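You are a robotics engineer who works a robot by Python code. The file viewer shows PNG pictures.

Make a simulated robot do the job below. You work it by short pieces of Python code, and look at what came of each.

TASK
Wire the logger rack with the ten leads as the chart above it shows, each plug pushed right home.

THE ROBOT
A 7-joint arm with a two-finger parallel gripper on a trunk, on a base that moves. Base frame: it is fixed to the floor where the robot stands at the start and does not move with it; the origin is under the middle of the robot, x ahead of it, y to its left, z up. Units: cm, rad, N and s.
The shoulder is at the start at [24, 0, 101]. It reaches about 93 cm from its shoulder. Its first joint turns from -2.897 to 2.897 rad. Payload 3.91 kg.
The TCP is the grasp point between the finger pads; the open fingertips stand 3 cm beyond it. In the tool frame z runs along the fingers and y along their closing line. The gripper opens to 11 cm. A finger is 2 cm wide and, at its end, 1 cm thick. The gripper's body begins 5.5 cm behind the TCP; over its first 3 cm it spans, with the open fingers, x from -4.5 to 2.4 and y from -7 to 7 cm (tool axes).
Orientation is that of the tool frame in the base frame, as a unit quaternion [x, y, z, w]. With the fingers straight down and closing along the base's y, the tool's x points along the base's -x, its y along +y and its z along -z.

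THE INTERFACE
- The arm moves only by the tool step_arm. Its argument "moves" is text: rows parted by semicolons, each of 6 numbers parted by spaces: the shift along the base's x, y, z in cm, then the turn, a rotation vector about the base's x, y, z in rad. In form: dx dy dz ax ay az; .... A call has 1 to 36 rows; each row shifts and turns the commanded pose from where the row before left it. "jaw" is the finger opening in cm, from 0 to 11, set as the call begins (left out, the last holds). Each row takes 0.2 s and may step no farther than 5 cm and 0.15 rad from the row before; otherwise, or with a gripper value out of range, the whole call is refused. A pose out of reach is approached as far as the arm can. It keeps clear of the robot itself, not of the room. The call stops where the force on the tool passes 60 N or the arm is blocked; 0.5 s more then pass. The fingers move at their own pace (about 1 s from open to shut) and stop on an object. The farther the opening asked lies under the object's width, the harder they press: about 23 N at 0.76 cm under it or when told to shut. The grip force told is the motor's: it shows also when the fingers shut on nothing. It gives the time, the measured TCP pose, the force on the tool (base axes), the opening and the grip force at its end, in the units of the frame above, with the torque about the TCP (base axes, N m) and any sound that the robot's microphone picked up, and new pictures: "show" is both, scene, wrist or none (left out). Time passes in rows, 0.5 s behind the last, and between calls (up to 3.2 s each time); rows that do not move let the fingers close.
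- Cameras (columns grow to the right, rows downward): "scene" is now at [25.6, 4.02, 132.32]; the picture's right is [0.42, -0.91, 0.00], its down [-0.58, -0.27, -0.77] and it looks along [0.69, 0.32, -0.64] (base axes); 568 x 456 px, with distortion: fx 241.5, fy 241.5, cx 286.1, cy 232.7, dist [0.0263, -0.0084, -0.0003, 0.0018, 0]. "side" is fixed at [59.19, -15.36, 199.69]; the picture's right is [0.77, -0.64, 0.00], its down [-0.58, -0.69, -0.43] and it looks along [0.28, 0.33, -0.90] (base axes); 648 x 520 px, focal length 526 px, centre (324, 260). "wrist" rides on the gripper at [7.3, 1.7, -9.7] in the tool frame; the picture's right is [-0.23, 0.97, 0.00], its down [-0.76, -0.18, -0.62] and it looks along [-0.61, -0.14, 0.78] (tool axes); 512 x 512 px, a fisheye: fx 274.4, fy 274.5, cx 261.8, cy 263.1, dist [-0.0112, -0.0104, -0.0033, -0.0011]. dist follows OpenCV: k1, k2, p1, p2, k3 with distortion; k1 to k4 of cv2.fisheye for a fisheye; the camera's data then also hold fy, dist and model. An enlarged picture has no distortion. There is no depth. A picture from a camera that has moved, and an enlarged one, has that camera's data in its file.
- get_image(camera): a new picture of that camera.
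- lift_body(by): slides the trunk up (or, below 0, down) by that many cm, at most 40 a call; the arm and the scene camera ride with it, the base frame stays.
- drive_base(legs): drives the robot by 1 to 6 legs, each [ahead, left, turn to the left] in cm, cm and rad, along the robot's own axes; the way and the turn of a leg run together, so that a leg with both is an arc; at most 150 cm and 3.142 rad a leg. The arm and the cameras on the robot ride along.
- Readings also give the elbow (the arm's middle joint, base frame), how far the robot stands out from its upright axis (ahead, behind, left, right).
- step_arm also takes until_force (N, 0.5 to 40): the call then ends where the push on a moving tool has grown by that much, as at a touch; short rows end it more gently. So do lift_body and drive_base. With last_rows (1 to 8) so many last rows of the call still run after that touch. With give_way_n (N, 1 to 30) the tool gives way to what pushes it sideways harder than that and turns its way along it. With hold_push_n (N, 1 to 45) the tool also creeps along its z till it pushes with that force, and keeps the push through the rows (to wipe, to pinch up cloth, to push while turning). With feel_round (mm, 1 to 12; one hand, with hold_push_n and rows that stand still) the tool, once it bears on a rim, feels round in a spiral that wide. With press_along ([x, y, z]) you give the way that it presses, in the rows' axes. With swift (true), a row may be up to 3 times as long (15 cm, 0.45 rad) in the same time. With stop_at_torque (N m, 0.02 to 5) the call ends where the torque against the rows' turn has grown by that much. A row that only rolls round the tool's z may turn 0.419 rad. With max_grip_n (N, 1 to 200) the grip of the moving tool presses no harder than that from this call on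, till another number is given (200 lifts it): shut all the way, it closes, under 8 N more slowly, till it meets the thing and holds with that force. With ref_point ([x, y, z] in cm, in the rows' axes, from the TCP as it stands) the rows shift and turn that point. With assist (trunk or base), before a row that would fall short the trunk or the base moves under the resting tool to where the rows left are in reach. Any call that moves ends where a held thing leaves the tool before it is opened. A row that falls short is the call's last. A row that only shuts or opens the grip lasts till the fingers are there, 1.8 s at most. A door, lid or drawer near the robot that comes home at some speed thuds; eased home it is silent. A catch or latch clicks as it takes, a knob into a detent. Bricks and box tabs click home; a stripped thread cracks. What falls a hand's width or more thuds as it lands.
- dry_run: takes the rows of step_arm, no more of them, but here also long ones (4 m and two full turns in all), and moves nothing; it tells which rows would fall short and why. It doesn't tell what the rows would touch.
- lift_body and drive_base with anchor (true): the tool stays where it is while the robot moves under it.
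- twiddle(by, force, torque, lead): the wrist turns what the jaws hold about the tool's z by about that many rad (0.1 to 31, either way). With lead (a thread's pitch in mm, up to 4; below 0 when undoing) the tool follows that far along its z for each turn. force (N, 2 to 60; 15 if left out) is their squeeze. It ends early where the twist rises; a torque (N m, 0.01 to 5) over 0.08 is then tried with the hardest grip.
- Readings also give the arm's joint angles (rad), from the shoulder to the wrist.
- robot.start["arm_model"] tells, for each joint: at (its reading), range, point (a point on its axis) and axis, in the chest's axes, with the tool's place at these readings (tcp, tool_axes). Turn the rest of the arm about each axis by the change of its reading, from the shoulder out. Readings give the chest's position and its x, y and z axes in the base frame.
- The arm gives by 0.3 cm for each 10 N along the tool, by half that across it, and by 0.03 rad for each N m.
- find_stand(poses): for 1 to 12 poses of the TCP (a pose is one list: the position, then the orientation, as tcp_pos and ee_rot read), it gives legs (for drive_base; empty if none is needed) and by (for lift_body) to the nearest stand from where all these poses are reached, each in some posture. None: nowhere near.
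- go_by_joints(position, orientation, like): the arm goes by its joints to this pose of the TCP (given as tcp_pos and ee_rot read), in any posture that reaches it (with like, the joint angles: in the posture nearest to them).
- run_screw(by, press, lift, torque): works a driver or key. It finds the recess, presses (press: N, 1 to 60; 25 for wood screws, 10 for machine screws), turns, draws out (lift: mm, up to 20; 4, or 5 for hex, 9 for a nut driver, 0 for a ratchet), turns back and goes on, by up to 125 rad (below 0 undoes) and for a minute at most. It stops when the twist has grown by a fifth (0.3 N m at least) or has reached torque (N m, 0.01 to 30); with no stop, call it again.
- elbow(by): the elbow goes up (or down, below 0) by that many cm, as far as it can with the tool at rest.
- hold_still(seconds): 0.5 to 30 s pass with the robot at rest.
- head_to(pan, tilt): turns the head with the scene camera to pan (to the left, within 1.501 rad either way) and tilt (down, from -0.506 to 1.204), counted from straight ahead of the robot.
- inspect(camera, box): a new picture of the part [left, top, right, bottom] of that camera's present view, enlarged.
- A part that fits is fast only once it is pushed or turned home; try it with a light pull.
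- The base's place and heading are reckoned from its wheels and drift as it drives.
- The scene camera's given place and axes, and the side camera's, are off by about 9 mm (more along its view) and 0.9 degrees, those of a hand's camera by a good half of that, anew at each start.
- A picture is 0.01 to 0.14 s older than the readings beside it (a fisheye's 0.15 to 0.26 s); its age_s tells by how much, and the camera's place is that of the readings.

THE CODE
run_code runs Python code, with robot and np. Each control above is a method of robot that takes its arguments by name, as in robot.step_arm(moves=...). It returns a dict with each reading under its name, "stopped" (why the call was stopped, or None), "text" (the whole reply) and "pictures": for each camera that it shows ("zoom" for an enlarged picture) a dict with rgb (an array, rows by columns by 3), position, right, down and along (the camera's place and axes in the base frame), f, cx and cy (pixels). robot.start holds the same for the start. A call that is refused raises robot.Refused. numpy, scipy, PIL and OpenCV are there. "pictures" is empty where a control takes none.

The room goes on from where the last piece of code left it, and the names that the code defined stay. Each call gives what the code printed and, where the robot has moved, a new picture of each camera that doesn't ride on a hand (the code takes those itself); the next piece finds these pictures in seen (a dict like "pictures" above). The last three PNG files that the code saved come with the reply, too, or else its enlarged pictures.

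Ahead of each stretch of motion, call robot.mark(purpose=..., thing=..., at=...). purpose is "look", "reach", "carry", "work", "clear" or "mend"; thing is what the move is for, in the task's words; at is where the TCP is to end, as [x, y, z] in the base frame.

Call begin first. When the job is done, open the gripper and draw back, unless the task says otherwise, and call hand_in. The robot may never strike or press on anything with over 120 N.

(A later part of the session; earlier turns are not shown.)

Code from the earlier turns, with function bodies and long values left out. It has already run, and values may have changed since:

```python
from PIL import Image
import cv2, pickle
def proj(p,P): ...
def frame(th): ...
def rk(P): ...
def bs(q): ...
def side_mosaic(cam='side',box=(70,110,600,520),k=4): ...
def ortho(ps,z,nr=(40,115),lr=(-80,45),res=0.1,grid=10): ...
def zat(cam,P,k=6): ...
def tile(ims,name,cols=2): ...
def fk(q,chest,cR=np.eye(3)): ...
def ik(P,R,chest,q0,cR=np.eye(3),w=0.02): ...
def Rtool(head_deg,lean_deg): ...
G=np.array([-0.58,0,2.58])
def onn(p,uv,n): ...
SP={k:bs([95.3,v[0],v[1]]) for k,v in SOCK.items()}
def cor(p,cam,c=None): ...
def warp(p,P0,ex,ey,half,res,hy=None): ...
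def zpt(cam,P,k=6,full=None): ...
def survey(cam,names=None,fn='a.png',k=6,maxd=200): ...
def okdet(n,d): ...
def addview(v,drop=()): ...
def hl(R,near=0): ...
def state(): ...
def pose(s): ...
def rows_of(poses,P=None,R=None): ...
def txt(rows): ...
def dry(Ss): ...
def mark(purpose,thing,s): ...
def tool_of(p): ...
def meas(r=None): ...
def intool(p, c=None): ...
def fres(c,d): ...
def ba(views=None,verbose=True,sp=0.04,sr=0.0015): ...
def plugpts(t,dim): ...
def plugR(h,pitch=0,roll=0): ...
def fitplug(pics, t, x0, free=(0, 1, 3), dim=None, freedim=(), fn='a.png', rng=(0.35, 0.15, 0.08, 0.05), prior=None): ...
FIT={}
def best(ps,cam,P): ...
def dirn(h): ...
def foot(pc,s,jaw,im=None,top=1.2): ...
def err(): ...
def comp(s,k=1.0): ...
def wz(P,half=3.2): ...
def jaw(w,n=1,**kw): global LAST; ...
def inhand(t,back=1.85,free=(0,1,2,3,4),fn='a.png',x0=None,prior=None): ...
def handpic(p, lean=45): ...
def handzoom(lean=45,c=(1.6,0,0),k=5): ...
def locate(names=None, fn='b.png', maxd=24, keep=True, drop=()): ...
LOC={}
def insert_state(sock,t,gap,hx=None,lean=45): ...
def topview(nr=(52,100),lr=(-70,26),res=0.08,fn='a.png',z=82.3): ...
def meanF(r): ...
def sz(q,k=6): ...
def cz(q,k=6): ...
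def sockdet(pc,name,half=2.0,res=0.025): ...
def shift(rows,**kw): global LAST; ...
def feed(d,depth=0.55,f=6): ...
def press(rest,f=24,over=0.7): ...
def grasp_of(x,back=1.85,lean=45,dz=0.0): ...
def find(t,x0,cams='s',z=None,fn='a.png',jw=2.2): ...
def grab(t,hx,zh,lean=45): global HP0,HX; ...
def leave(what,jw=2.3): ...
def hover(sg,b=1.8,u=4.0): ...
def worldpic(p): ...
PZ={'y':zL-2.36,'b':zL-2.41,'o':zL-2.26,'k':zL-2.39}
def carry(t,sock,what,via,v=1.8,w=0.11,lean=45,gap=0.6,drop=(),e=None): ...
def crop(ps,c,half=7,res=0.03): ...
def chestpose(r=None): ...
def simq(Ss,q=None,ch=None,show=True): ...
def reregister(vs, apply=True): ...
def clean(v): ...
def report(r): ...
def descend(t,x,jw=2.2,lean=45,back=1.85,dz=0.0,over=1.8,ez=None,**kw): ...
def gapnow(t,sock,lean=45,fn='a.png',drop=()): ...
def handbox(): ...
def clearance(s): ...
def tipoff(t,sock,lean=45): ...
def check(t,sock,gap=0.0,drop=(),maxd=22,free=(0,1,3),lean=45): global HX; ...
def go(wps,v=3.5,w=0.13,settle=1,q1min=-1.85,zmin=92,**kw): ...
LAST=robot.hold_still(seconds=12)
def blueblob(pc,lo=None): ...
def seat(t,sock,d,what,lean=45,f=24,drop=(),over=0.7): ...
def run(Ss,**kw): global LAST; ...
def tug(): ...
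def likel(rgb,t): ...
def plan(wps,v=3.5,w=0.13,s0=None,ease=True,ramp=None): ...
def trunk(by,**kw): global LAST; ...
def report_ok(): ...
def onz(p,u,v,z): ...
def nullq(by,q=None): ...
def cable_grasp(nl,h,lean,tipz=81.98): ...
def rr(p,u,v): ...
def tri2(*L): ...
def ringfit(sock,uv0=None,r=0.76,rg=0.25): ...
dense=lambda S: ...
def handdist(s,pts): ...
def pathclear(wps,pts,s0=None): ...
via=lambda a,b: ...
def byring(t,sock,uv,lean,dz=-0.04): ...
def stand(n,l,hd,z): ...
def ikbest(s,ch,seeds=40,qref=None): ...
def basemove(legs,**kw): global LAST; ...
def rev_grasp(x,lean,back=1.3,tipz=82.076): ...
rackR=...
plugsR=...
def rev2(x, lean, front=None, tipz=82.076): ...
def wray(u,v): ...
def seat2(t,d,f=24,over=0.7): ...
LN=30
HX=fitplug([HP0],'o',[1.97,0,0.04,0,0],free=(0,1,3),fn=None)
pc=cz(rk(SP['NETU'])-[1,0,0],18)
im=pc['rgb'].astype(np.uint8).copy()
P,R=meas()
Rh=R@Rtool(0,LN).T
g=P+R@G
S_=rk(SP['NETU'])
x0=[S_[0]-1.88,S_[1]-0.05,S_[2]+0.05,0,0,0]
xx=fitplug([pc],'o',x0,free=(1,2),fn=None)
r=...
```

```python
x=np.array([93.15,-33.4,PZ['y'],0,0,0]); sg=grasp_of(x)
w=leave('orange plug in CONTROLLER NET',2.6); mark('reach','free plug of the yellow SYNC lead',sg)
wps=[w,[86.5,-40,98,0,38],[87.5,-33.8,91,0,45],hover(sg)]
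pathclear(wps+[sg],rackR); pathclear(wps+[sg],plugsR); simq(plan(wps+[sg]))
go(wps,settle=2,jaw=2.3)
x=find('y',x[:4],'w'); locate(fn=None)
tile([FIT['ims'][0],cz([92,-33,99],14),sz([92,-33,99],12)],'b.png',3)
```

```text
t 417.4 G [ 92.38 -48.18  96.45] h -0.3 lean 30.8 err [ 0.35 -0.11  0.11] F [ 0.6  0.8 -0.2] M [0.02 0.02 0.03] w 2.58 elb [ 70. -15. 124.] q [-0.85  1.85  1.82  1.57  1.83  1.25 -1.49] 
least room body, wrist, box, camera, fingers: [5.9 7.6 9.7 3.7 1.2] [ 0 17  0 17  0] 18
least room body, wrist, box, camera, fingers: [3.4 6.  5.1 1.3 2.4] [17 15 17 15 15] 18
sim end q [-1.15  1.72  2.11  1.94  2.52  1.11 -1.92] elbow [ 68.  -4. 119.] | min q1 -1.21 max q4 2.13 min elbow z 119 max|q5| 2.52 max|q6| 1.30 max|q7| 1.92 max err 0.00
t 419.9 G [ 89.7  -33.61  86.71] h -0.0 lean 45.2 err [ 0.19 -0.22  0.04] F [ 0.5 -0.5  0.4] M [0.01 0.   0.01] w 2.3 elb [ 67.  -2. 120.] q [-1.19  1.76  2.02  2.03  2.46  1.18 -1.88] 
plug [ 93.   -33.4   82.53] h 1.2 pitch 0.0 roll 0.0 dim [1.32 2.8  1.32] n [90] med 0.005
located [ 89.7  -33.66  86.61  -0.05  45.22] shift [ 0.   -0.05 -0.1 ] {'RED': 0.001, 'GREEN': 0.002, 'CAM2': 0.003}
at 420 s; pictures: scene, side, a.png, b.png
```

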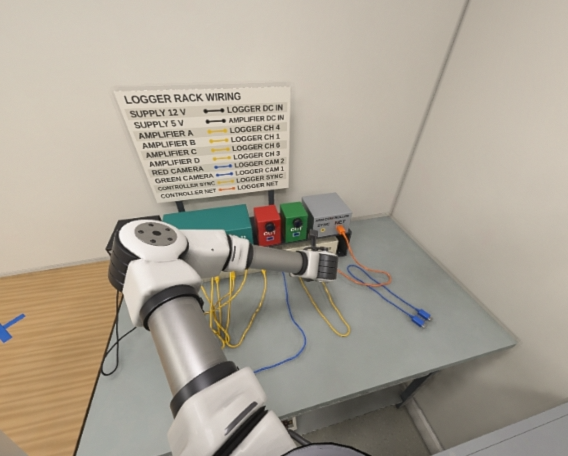

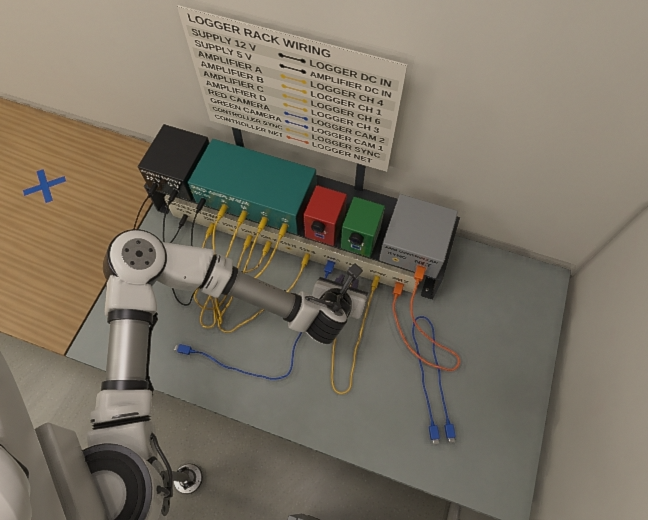

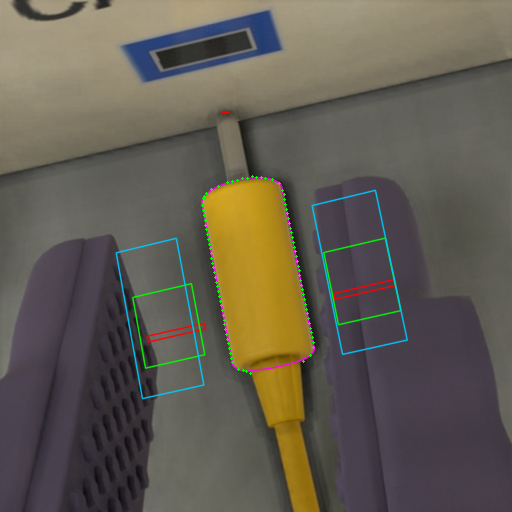

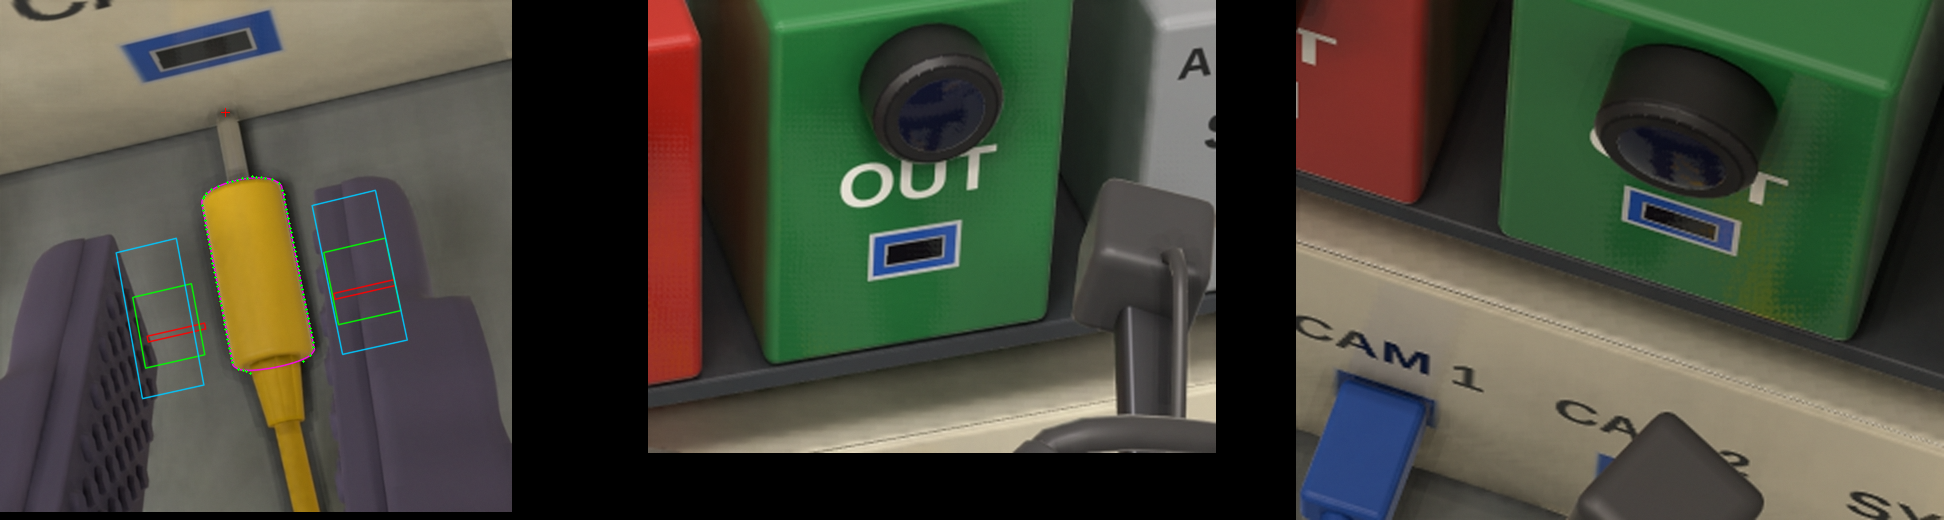

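```python
pc=cz([92,-33,99],14); ps_=sz([92,-33,99],12)
print('lens front',tri2(rr(pc,290,110),rr(ps_,382,152)), 'green',tri2(rr(pc,266,250),rr(ps_,385,221)))
print('cam housing top corner',tri2(rr(pc,1112-648,180),rr(ps_,1667-1296,414)),state())
hx=descend('y',x,until_force=4); locate(keep=False,fn=None)
```

```text
lens front (array([ 93.264, -33.522, 101.182]), [0.08, 0.08]) green (array([ 94.465, -33.509,  96.211]), [0.05, 0.05])
cam housing top corner (array([ 87.205, -35.176, 103.654]), [0.02, 0.02]) [ 89.5   -33.4    86.666   0.     45.   ]
t 422.2 G [ 91.24 -33.34  82.69] h 1.1 lean 45.3 err [ 0.28 -0.12 -0.03] F [-1.1  0.9 -0.2] M [-0.01  0.01  0.01] w 2.2 elb [ 68.  -3. 117.] q [-1.16  1.69  2.08  1.94  2.52  1.16 -1.9 ] 
mean F [ 0.595 -0.078  0.   ]
plug [ 1.75 -0.03 -0.14] h -0.1 pitch 0.0 roll 0.0 dim [1.32 2.8  1.32] n [90] med 0.006
located [ 91.21 -33.48  82.66   1.01  45.25] shift [-0.03 -0.14 -0.03] {'CAM2': 0.003}
at 422 s; pictures: scene, side, a.png
```

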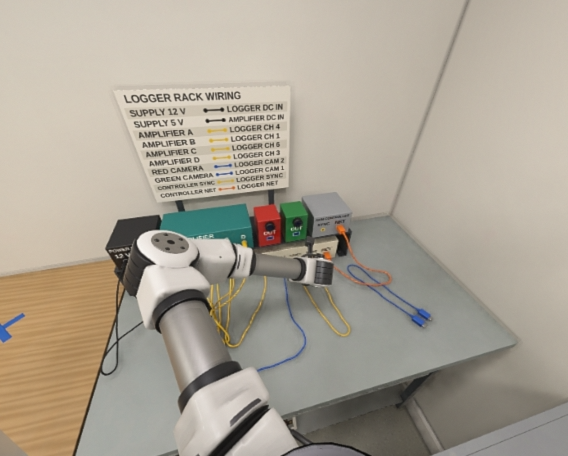

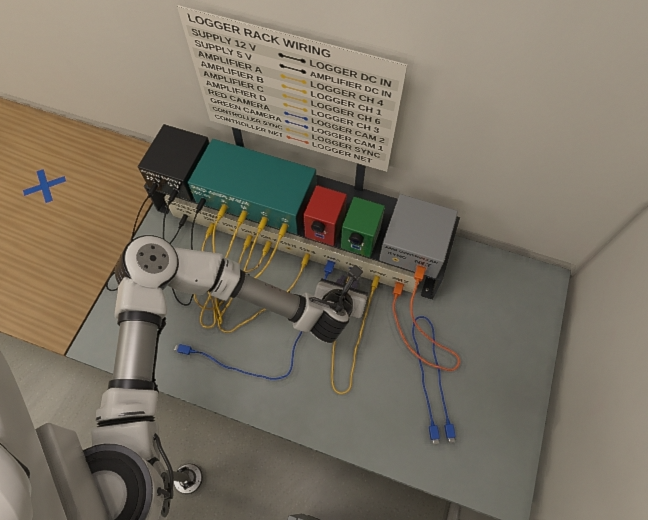

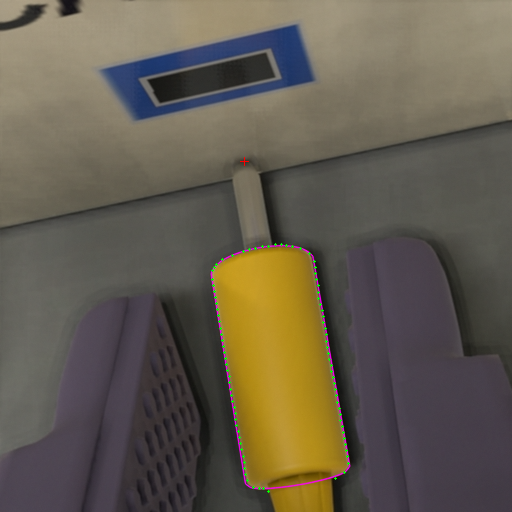

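```python
grab('y',hx,PZ['y']-LOC['s'][2])
d=carry('y','SYNCU','yellow plug to CONTROLLER SYNC',via=lambda a,b:[a+[-2.2,0,2,0,0],[86.5,-36,93,0,45],b+[-2.5,0.8,0.2,0,0]],v=2.6,w=0.13,e=[0.2,-0.18,0.0])
```

```text
t 423.0 G [ 91.26 -33.29  82.7 ] h 1.1 lean 45.3 err [ 0.29 -0.07 -0.02] F [ 0.5 -1.1  0. ] M [0.02 0.01 0.02] w 1.19 elb [ 68.  -3. 117.] q [-1.16  1.69  2.08  1.94  2.52  1.16 -1.9 ] 
plug [ 1.72  0.   -0.13] h 0.5 pitch 0.0 roll 0.0 dim [1.32 2.8  1.32] n [50] med 0.005
t 425.5 G [ 90.59 -42.31  96.58] h -0.8 lean 45.4 err [0.14 0.03 0.1 ] F [ 0.   0.2 -0.1] M [0.02 0.03 0.  ] w 1.19 elb [ 69.  -8. 125.] q [-1.03  1.88  1.84  1.91  2.19  1.27 -1.76] 
plug [ 1.72 -0.01 -0.13] h 0.2 pitch 0.0 roll 0.0 dim [1.32 2.8  1.32] n [41] med 0.007
located [ 90.6  -42.41  96.57  -0.84  45.4 ] shift [ 0.01 -0.1  -0.01] {'SYNCU': 0.002}
tip to go [ 0.64 -0.08 -0.13] axis yaw -0.5 pitch 0.4
at 426 s; pictures: scene, side, a.png, b.png
```

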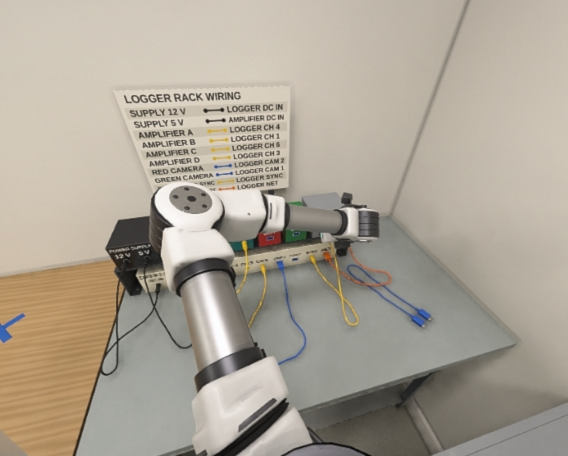

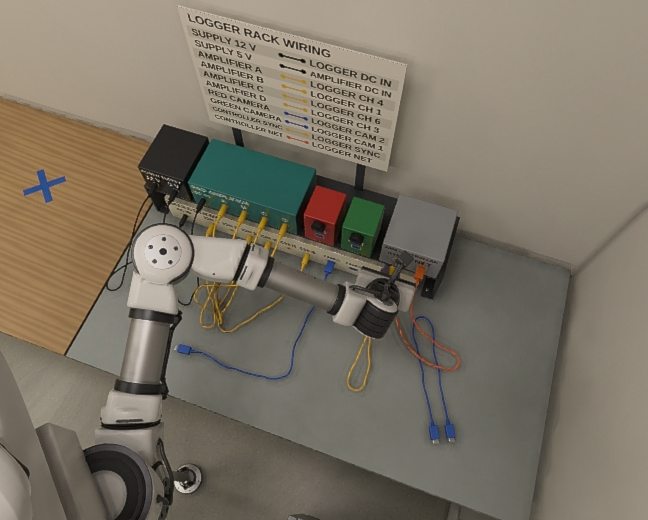

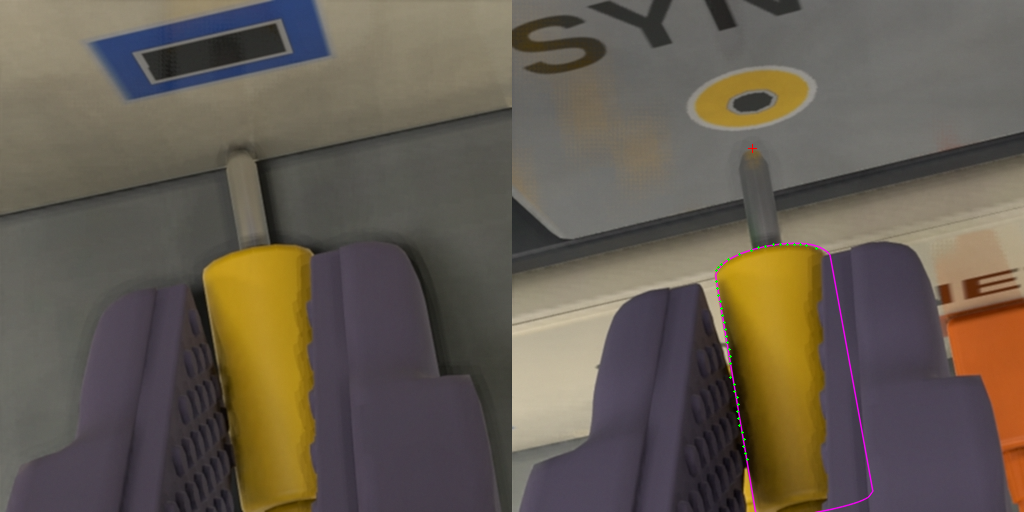

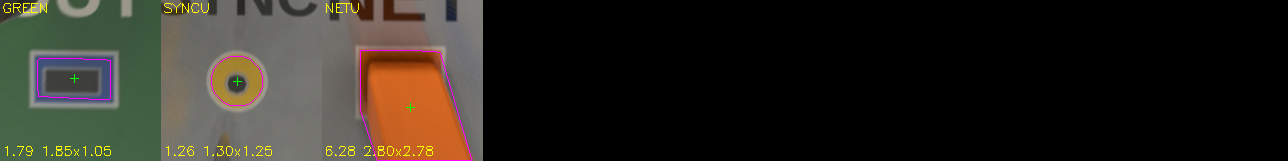

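```python
ok=seat('y','SYNCU',np.array([0.64,-0.07,-0.10]),'yellow plug into CONTROLLER SYNC'); print(ok)
```

```text
t 428.0 G [ 91.26 -42.58  96.52] h -0.7 lean 45.4 err [-0.   -0.17  0.15] F [-0.9 -0.   0.7] M [-0.01 -0.04  0.05] w 1.19 elb [ 68.  -9. 124.] q [-1.02  1.87  1.84  1.89  2.19  1.26 -1.75] STOP stopped in row 7: the force on the tool changed by as much as was asked; the commanded pose now lies on the row's line, as far along as the tool got
EARLY TOUCH
plug [ 1.72 -0.   -0.13] h 0.5 pitch 0.0 roll 0.0 dim [1.32 2.8  1.32] n [42] med 0.007
located [ 91.26 -42.58  96.52  -0.7   45.41] shift [-0.  0. -0.] {}
gap 1.37 plug off socket l,z: -0.06 0.07
False
at 428 s; pictures: scene, side, a.png
```

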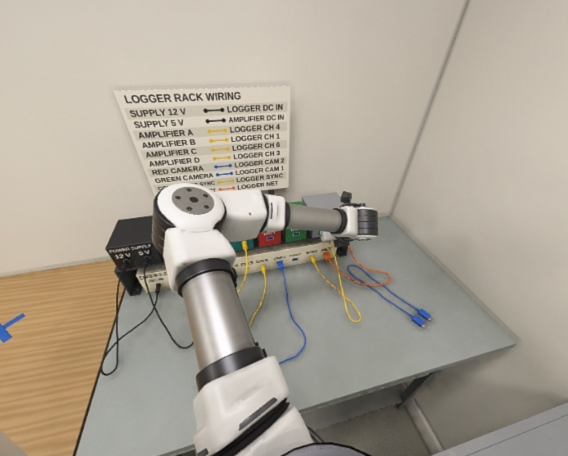

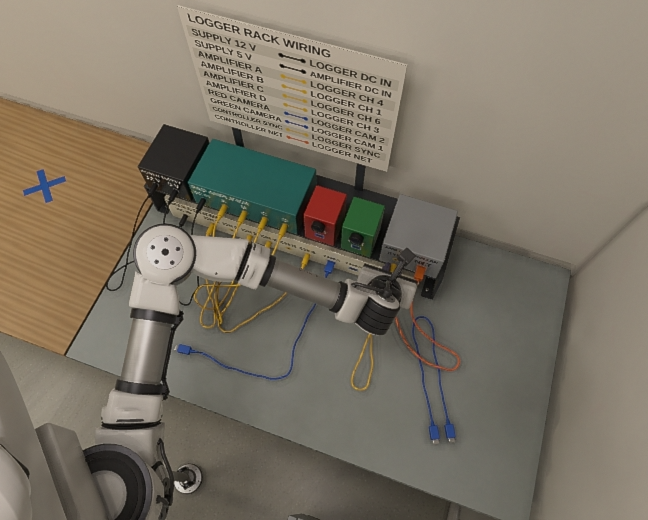

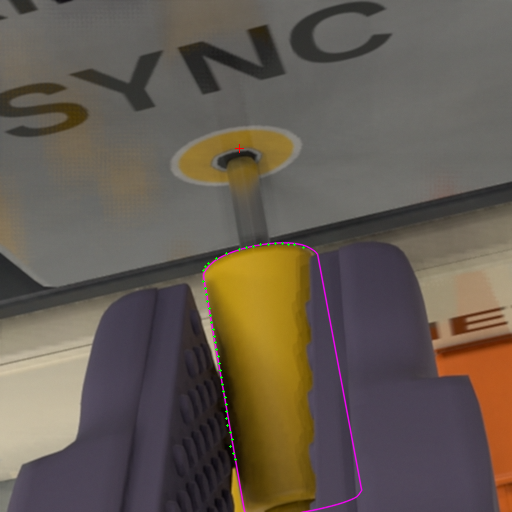

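```python
hp=handzoom(45,c=(3.0,0,-0.13),k=14); im=cv2.resize(hp['rgb'].astype(np.uint8),None,fx=1.6,fy=1.6,interpolation=cv2.INTER_CUBIC); Image.fromarray(im).save('a.png')
locate(fn='b.png',keep=False); tipoff('y','SYNCU'); print(LAST['text'][:400])
```

```text
located [ 91.26 -42.58  96.52  -0.7   45.41] shift [-0.  0. -0.] {}
tip to go [-0.03  0.07 -0.08] axis yaw -0.4 pitch 0.4
t: 428.0
tcp_pos: [98.97, 9.78, 98.59]
ee_rot: [0.891, 0.241, 0.372, -0.103]
contact_force: [-0.8, -0.5, 0.7]
moment: [0.01, -0.04, 0.05]
width: 1.19
grasp_force: 22.7
joint angles: [-1.021, 1.869, 1.843, 1.887, 2.194, 1.264, -1.749]
elbow: [63.19, 27.83, 124.46]
joints allow a turn about the tool's z of: [4.887, -1.92]
trunk travel left (down, up): [-66.3, 2.0]
robot x, y, heading: [14.81, 7.37,
at 428 s; pictures: a.png, b.png
```

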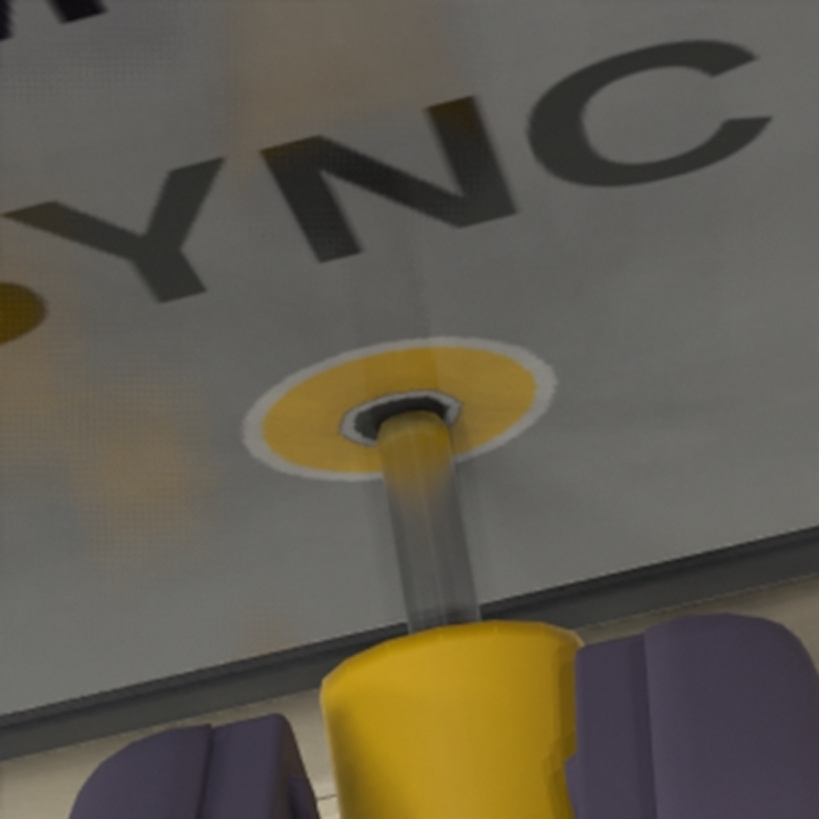

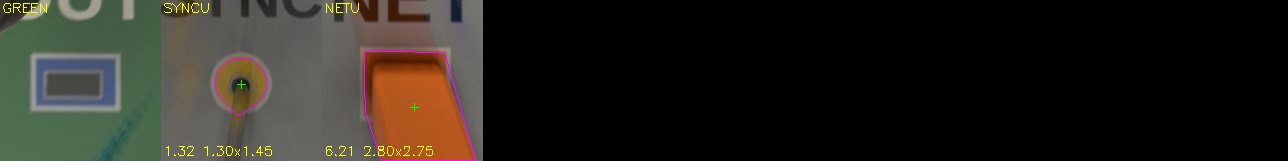

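```python
r=shift([[0.0,0.07,0.08],[0.15,0,0],[0.18,0,0],[0.18,0,0],[0.18,0,0]],until_force=8)
if not r['stopped']:
    r=press(0.95,22,0.7)
    if 'heard' in r['text']: tug()
gapnow('y','SYNCU')
```

```text
t 429.4 G [ 91.94 -42.63  96.45] h -0.8 lean 45.5 err [-0.02 -0.28 -0.01] F [-2.   0.4  1.7] M [-0.03 -0.02 -0.06] w 1.19 elb [ 69.  -9. 124.] q [-1.02  1.87  1.84  1.87  2.19  1.25 -1.73] 
t 431.2 G [ 92.63 -42.48  96.64] h -0.8 lean 44.3 err [-0.93 -0.15  0.21] F [-24.5   3.9   1.7] M [0.11 0.46 0.09] w 1.19 elb [ 69.  -9. 124.] q [-1.01  1.86  1.84  1.83  2.16  1.24 -1.69] 
  > heard: snap
t 432.7 G [ 92.59 -42.56  96.53] h -0.9 lean 45.5 err [ 0.05 -0.2   0.08] F [ 0.7 -2.7  2.7] M [-0.09 -0.03 -0.09] w 1.19 elb [ 69.  -9. 124.] q [-1.02  1.86  1.84  1.85  2.19  1.24 -1.72] 
pull [-0.454 -2.445  1.6  ]
t 433.8 G [ 92.55 -42.39  96.5 ] h -0.9 lean 45.7 err [ 0.17 -0.04  0.04] F [ 2.4 -1.9  2.5] M [-0.06 -0.12 -0.1 ] w 1.19 elb [ 69.  -9. 124.] q [-1.02  1.86  1.84  1.85  2.2   1.25 -1.72] 
pull [ 2.309 -2.099  2.4  ]
plug [ 1.75  0.01 -0.13] h 0.7 pitch 0.0 roll 0.0 dim [1.32 2.8  1.32] n [44] med 0.006
located [ 92.55 -42.39  96.5   -0.85  45.66] shift [-0.  0. -0.] {}
gap 0.06 plug off socket l,z: 0.14 0.05
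at 434 s; pictures: scene, side, a.png
```

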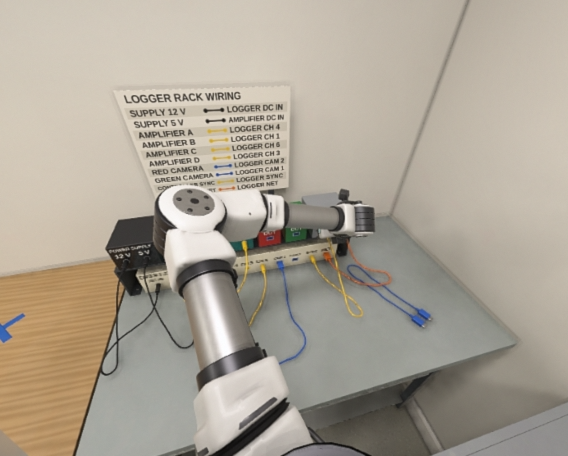

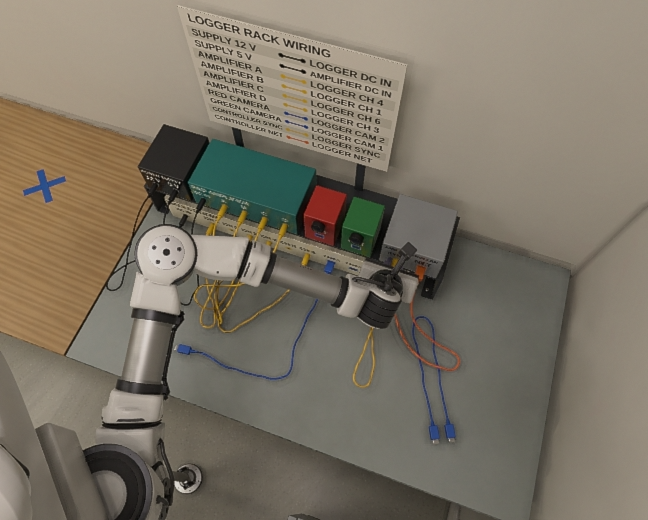

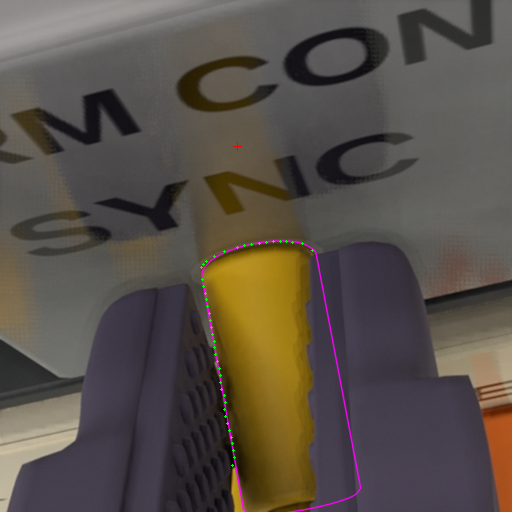

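```python
xa=find('b',[63.6,-61.6,PZ['b'],-157],'s',fn=None); xb=find('b',[65,-64.8,PZ['b'],-157],'s',fn=None)
pc=cz([78,-52,86],5); ps_=sz([78,-52,86],4.5); tile([pc,ps_],'a.png')
```

```text
plug [ 63.67 -61.88  82.48] h -155.1 pitch 0.0 roll 0.0 dim [1.76 2.75 1.2 ] n [109] med 0.007
plug [ 65.06 -64.98  82.48] h -154.9 pitch 0.0 roll 0.0 dim [1.76 2.75 1.2 ] n [109] med 0.006
at 434 s; pictures: a.png
```

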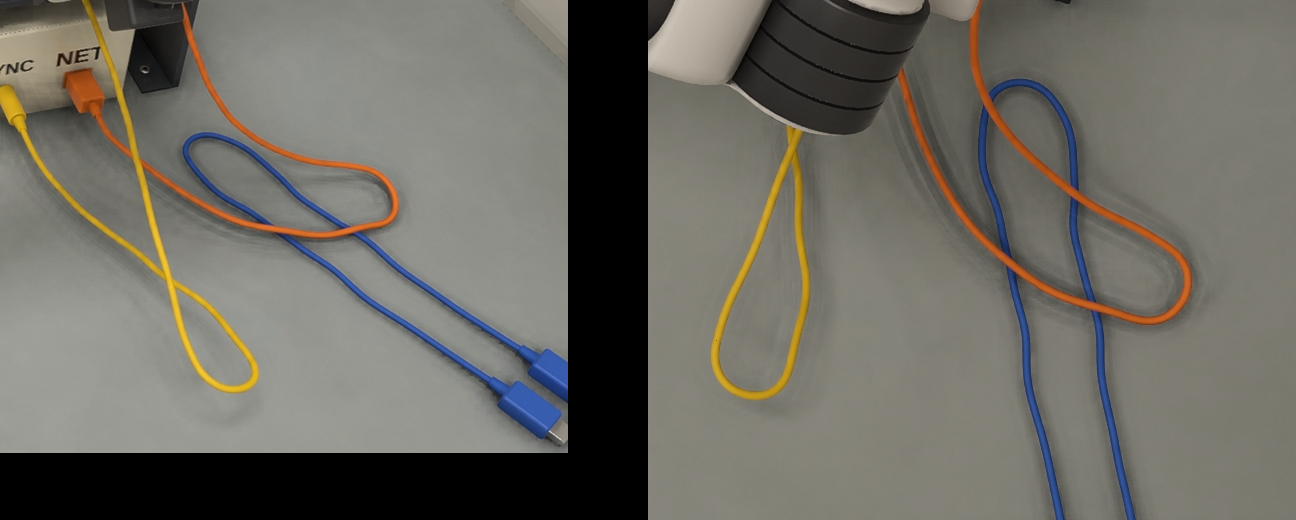

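```python
def trace(A,B,pa,pb):
    B=dense(np.array(B,float)); out=[]; j0=0
    for uv in A:
        r=[tri2(rr(pa,*uv),rr(pb,*b)) for b in B]; e=np.array([k[1][0] for k in r]); z=np.array([k[0][2] for k in r]); e=e+(z<81.5)*9+(z>98)*9; j=int(np.argmin(e)); out.append(r[j][0]); print(uv,r[j][0].round(1),r[j][1][0])
    return np.array(out)
oA=trace([(187,18),(205,75),(240,130),(300,156),(360,165)],[(330,0),(328,50),(345,110),(385,165),(430,198),(490,228),(532,258)],pc,ps_)
yA=trace([(88,5),(115,80),(140,180),(168,280),(195,370)],[(160,90),(148,135),(122,205),(90,280),(68,350),(80,385)],pc,ps_)
orange=dense(np.vstack([[94.3,-48.3,96.3],[90.4,-48.3,96.3],oA])); yel=dense(np.vstack([[94.3,-42.5,96.3],[90.4,-42.5,96.3],yA]))
sg=grasp_of(xa); s0=state(); w=s0+[-2.2,0,2.6,0,0]
wps=[w,[80,-47,101,-35,35],[69,-58,94,-115,35],hover(sg)]
for nm,pp in(('orange',orange),('yellow',yel)): print(nm); pathclear(wps+[sg],pp)
o=simq(plan(wps+[sg])); print(sg)
si=insert_state('CAM2','b',0.6,hx=[1.85,0,-0.19,0,0,0])
W=[sg+[-1,0.5,3.5,5,0],[61.5,-50,88,-100,45],[64,-36.5,88,-30,45],[76,-33.2,86.5,0,45],si]
simq(plan(W,s0=sg),q=o[-1,:7])
for nm,pp in(('orange',orange),('yellow',yel)): print(nm); pathclear(W,pp,s0=sg)
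```

```text
(187, 18) [ 87.2 -48.2  95.9] 0.24
(205, 75) [ 85.8 -49.2  92.2] 0.01
(240, 130) [ 84.3 -51.8  88.1] 0.03
(300, 156) [ 82.9 -55.9  85.9] 0.01
(360, 165) [ 82.6 -60.8  84. ] 0.04
(88, 5) [ 79.6 -40.1 103.5] 2.99
(115, 80) [ 80.6 -41.3  97.7] 1.37
(140, 180) [ 79.8 -42.2  91.1] 0.01
(168, 280) [ 74.4 -41.9  88.7] 0.04
(195, 370) [ 69.9 -41.7  86.6] 0.06
orange
least room body, wrist, box, camera, fingers: [ 6.3  4.5  5.6 12.5  2.6] [ 0 40 40  0  0] 41
yellow
least room body, wrist, box, camera, fingers: [1.5 0.2 0.  8.3 0.3] [3 0 0 0 5] 41
sim end q [-0.7   1.27  1.61  1.35  1.07  1.33  1.48] elbow [ 69. -20. 104.] | min q1 -1.18 max q4 2.12 min elbow z 104 max|q5| 2.16 max|q6| 1.37 max|q7| 1.74 max err 0.01
[  65.35   -61.102   82.666 -155.122   45.   ]
sim end q [-1.32  1.34  1.77  1.98  2.65  1.38 -1.5 ] elbow [ 65.   1. 106.] | min q1 -1.58 max q4 2.56 min elbow z 97 max|q5| 2.78 max|q6| 1.74 max|q7| 1.72 max err 5.53
orange
least room body, wrist, box, camera, fingers: [ 7.7  5.1  6.4 10.7 11.7] [45  0  0 45  0] 46
yellow
least room body, wrist, box, camera, fingers: [0.9 1.3 5.6 2.8 4.2] [43  5 11 40 32] 46
at 434 s; pictures: none, as the robot has not moved
```

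```python
yel=dense(np.array([[94.3,-42.5,96.3],[90.4,-42.5,96.3],[87,-42.4,95.7],[83.5,-42.3,93.8],[79.8,-42.2,91.1],[74.4,-41.9,88.7],[69.9,-41.7,86.6],[67,-42.5,85.5]]))
wps=[w,[82,-48,101,-35,33],[70,-58,95,-115,35],hover(sg)]
for nm,pp in(('orange',orange),('yellow',yel)): print(nm); pathclear(wps+[sg],pp)
o=simq(plan(wps+[sg]))
WB=lambda a,b:[a+[-0.5,0.5,4,5,0],[67,-54,92,-105,40],[73,-42,95,-45,35],[80,-34,92,-4,40],[86,-33.4,86.3,0,45]]
simq(plan(WB(sg,si)+[si],s0=sg),q=o[-1,:7])
for nm,pp in(('orange',orange),('yellow',yel)): print(nm); pathclear(WB(sg,si)+[si],pp,s0=sg)
leave('yellow plug in CONTROLLER SYNC',2.6); mark('reach','first plug of the second blue lead',sg)
go(wps,settle=2)
x=find('b',xa[:4],'w',jw=2.4); locate(fn=None)
```

```text
orange
least room body, wrist, box, camera, fingers: [ 6.3  4.5  5.6 12.5  2.6] [ 0 40 40  0  0] 41
yellow
least room body, wrist, box, camera, fingers: [ 6.4  8.4  6.9 12.4  0.3] [ 0 40  0  0  0] 41
sim end q [-0.7   1.26  1.59  1.35  1.09  1.35  1.47] elbow [ 69. -20. 104.] | min q1 -1.13 max q4 2.03 min elbow z 104 max|q5| 2.16 max|q6| 1.39 max|q7| 1.73 max err 0.01
sim end q [-1.26  1.56  1.92  1.98  2.55  1.26 -1.71] elbow [ 67.  -0. 113.] | min q1 -1.38 max q4 2.40 min elbow z 104 max|q5| 2.56 max|q6| 1.43 max|q7| 1.79 max err 0.01
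orange
least room body, wrist, box, camera, fingers: [ 7.7  5.1  6.3 10.7 11.6] [42  0  0 42  0] 43
yellow
least room body, wrist, box, camera, fingers: [1.5 3.8 6.1 4.9 4.3] [42 42 42 42 32] 43
t 434.6 G [ 92.53 -42.38  96.43] h -0.7 lean 45.4 err [ 0.17 -0.04 -0.02] F [-0.2  0.3  0.4] M [-0.02 -0.03  0.01] w 2.57 elb [ 69.  -9. 124.] q [-1.02  1.86  1.84  1.85  2.19  1.25 -1.72] 
t 440.1 G [ 67.25 -60.52  86.63] h -155.2 lean 45.6 err [ 0.29 -0.16 -0.05] F [ 0.  -0.7  0.3] M [-0.01 -0.03 -0.01] w 2.57 elb [ 70. -19. 105.] q [-0.71  1.29  1.52  1.34  1.07  1.43  1.46] 
plug [ 63.66 -61.88  82.48] h -156.5 pitch 0.0 roll 0.0 dim [1.76 2.75 1.2 ] n [74] med 0.009
located [  67.25  -60.52   86.63 -155.23   45.65] shift [-0. -0. -0.] {}
at 440 s; pictures: scene, side, a.png
```

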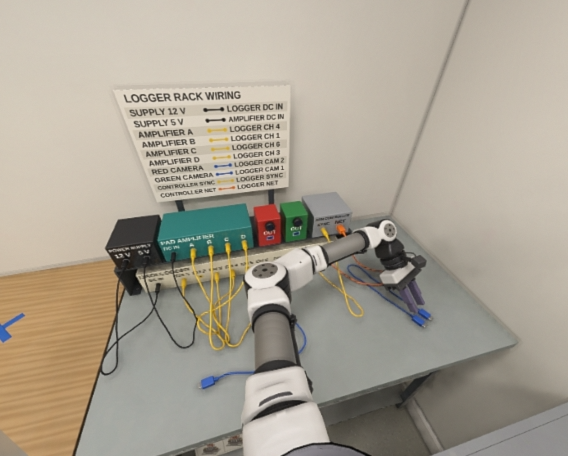

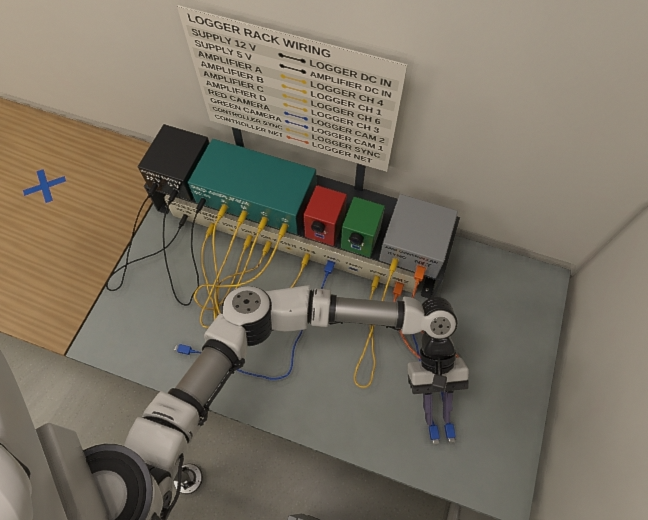

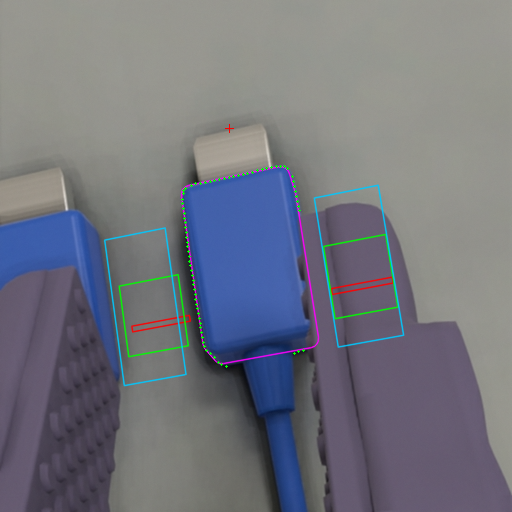

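```python
x[3]=-155.5; x[:2]=[63.66,-61.86]
hx=descend('b',x,jw=2.26,until_force=4)
```

```text
t 442.6 G [ 65.2  -60.86  82.65] h -155.2 lean 45.5 err [ 0.13  0.08 -0.05] F [ 0.6 -0.4 -0.1] M [0.01 0.01 0.01] w 2.3 elb [ 69. -20. 103.] q [-0.7   1.23  1.56  1.36  1.12  1.37  1.46] 
mean F [-0.214  0.187 -0.07 ]
plug [ 1.87  0.11 -0.19] h -0.8 pitch 0.0 roll 0.0 dim [1.76 2.75 1.2 ] n [94] med 0.010
at 443 s; pictures: scene, side, a.png
```

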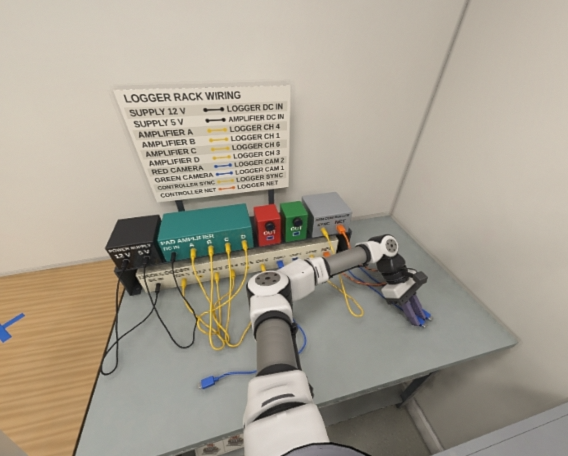

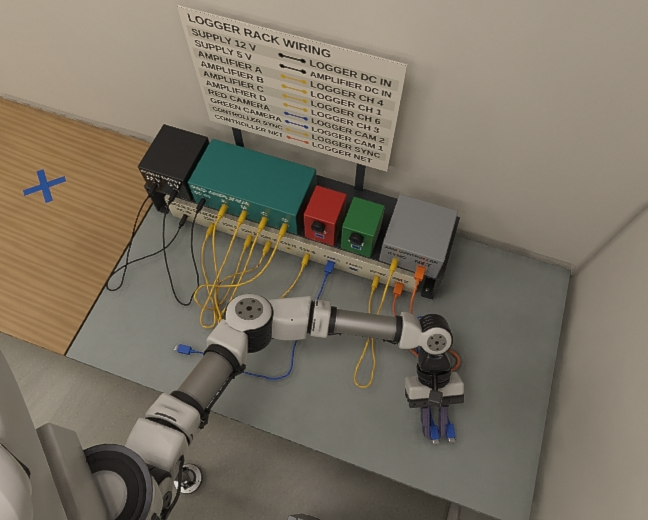

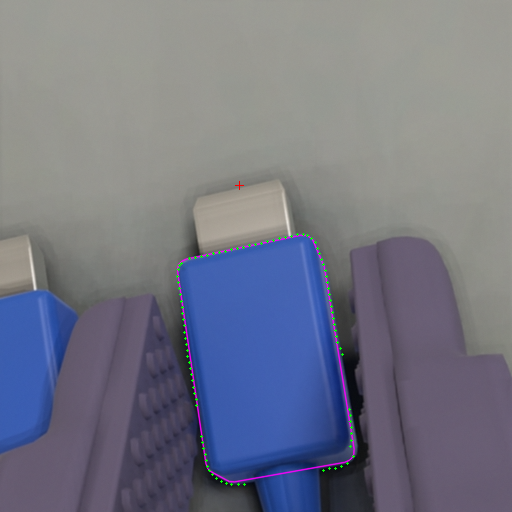

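```python
jaw(0); HP0=handzoom(45); HX=fitplug([HP0],'b',[1.87,0,-0.12,0,0],free=(0,1,3),fn=None)
si=insert_state('CAM2','b',0.6); mark('carry','blue plug to LOGGER CAM 2',si); a=state()
go([a+[-0.5,0.5,4,5,0],[66.5,-54,92,-105,40],[72,-41,95,-45,35],[77,-34.5,93.5,-12,38]],v=3.0,settle=2)
tile([cz([74,-50,86],4),sz([74,-50,86],3.5)],'a.png')
```

```text
t 443.1 G [ 65.22 -60.85  82.66] h -155.5 lean 45.5 err [ 0.16  0.09 -0.04] F [-0.1  0.1  0.2] M [ 0.01 -0.03 -0.01] w 1.72 elb [ 69. -20. 103.] q [-0.7   1.23  1.56  1.35  1.12  1.37  1.47] 
plug [ 1.8  -0.   -0.12] h -1.1 pitch 0.0 roll 0.0 dim [1.76 2.75 1.2 ] n [40] med 0.004
t 448.0 G [ 77.04 -34.71  93.59] h -12.2 lean 38.4 err [ 0.02 -0.22  0.08] F [-0.5  0.4  0.3] M [-0.02 -0.03  0.01] w 1.71 elb [ 64.   4. 115.] q [-1.4   1.58  1.67  2.4   2.31  1.47 -1.54]
at 448 s; pictures: scene, side, a.png
```

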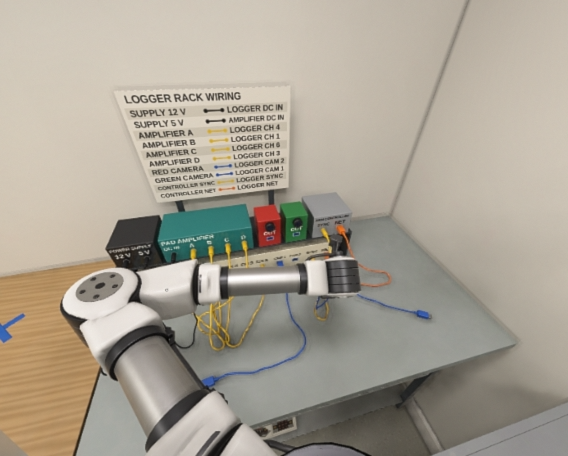

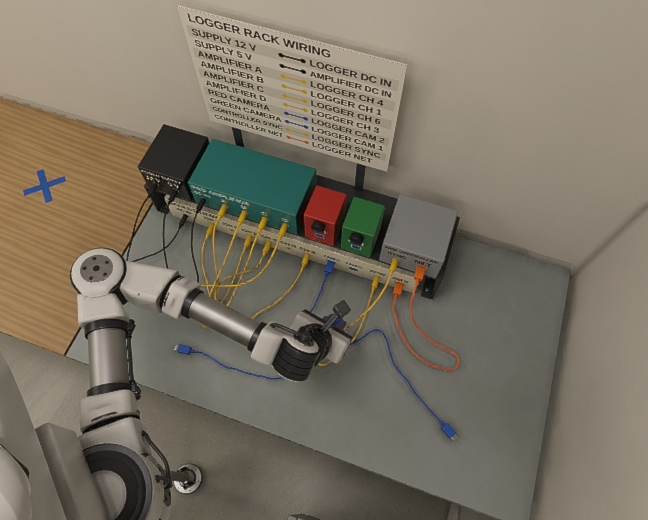

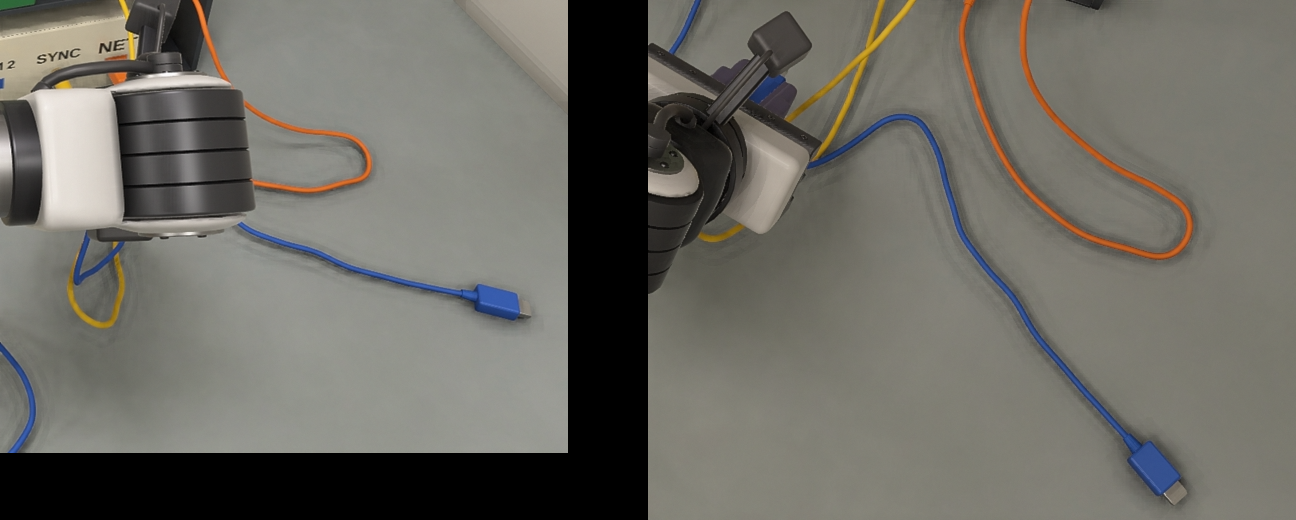

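```python
d=carry('b','CAM2','blue plug to LOGGER CAM 2',via=lambda a,b:[[84,-32,91,-3,43],[87.8,-32.3,86.2,0,45]],v=2.4,e=[0.2,-0.2,0.0])
```

```text
t 450.3 G [ 90.83 -33.53  85.01] h 0.8 lean 45.2 err [ 0.06 -0.12  0.03] F [-0.1 -0.4  0.1] M [ 0.01 -0.01 -0.02] w 1.71 elb [ 66.   0. 110.] q [-1.28  1.46  1.84  1.98  2.59  1.34 -1.62] 
plug [ 1.78 -0.02 -0.12] h -0.9 pitch 0.0 roll 0.0 dim [1.76 2.75 1.2 ] n [46] med 0.003
located [ 90.81 -33.64  84.99   0.77  45.2 ] shift [-0.02 -0.11 -0.02] {'CAM2': 0.002}
tip to go [ 0.76  0.07 -0.02] axis yaw -0.1 pitch 0.2
at 450 s; pictures: scene, side, a.png, b.png
```

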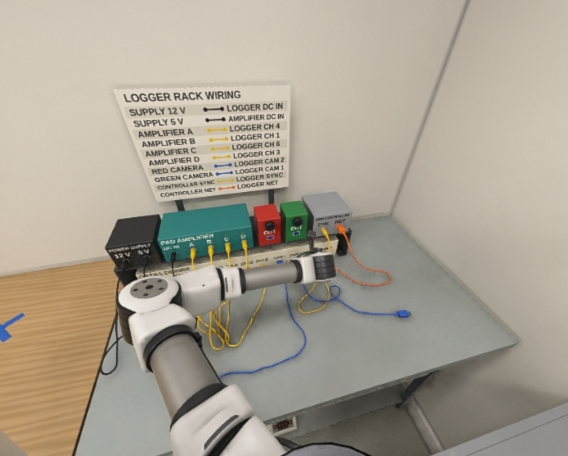

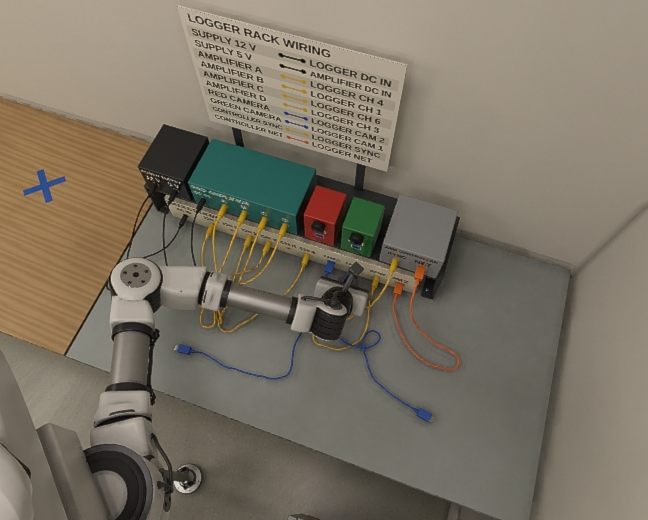

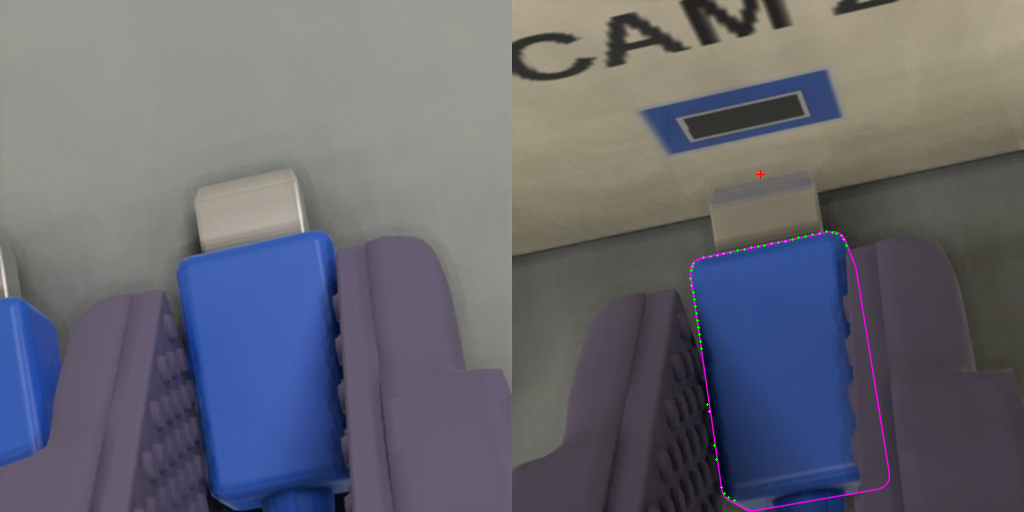

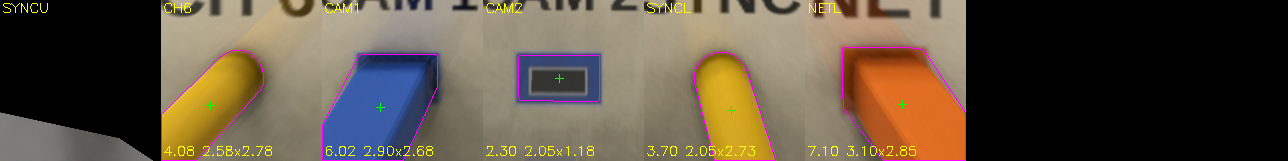

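```python
ok=seat('b','CAM2',np.array([0.76,0.10,0.06]),'blue plug into LOGGER CAM 2'); print(ok)
```

```text
t 452.0 G [ 91.8  -33.4   85.17] h 0.7 lean 44.9 err [-0.11 -0.09  0.13] F [-3.9  0.3  1.4] M [ 0.02  0.06 -0.01] w 1.71 elb [ 66.   0. 110.] q [-1.28  1.46  1.83  1.95  2.58  1.32 -1.6 ] 
t 453.5 G [ 92.55 -33.51  85.29] h 0.6 lean 44.4 err [-0.65 -0.19  0.27] F [-20.8   2.    2.6] M [0.03 0.3  0.01] w 1.68 elb [ 66.  -0. 110.] q [-1.27  1.46  1.83  1.92  2.56  1.3  -1.58] 
  > heard: snap
t 455.0 G [ 92.46 -33.53  85.13] h 0.5 lean 45.3 err [ 0.17 -0.21  0.09] F [ 1.7 -3.8 -0.8] M [-0.07  0.01 -0.15] w 1.68 elb [ 66.   0. 110.] q [-1.28  1.46  1.83  1.93  2.58  1.3  -1.59] 
pull [ 1.84  -2.937 -0.73 ]
plug [ 1.87 -0.02 -0.12] h -0.9 pitch 0.0 roll 0.0 dim [1.76 2.75 1.2 ] n [42] med 0.004
located [ 92.45 -33.59  85.05   0.5   45.31] shift [-0.02 -0.06 -0.08] {'GREEN': 0.002}
gap 0.03 plug off socket l,z: -0.01 0.09
True
at 455 s; pictures: scene, side, a.png
```

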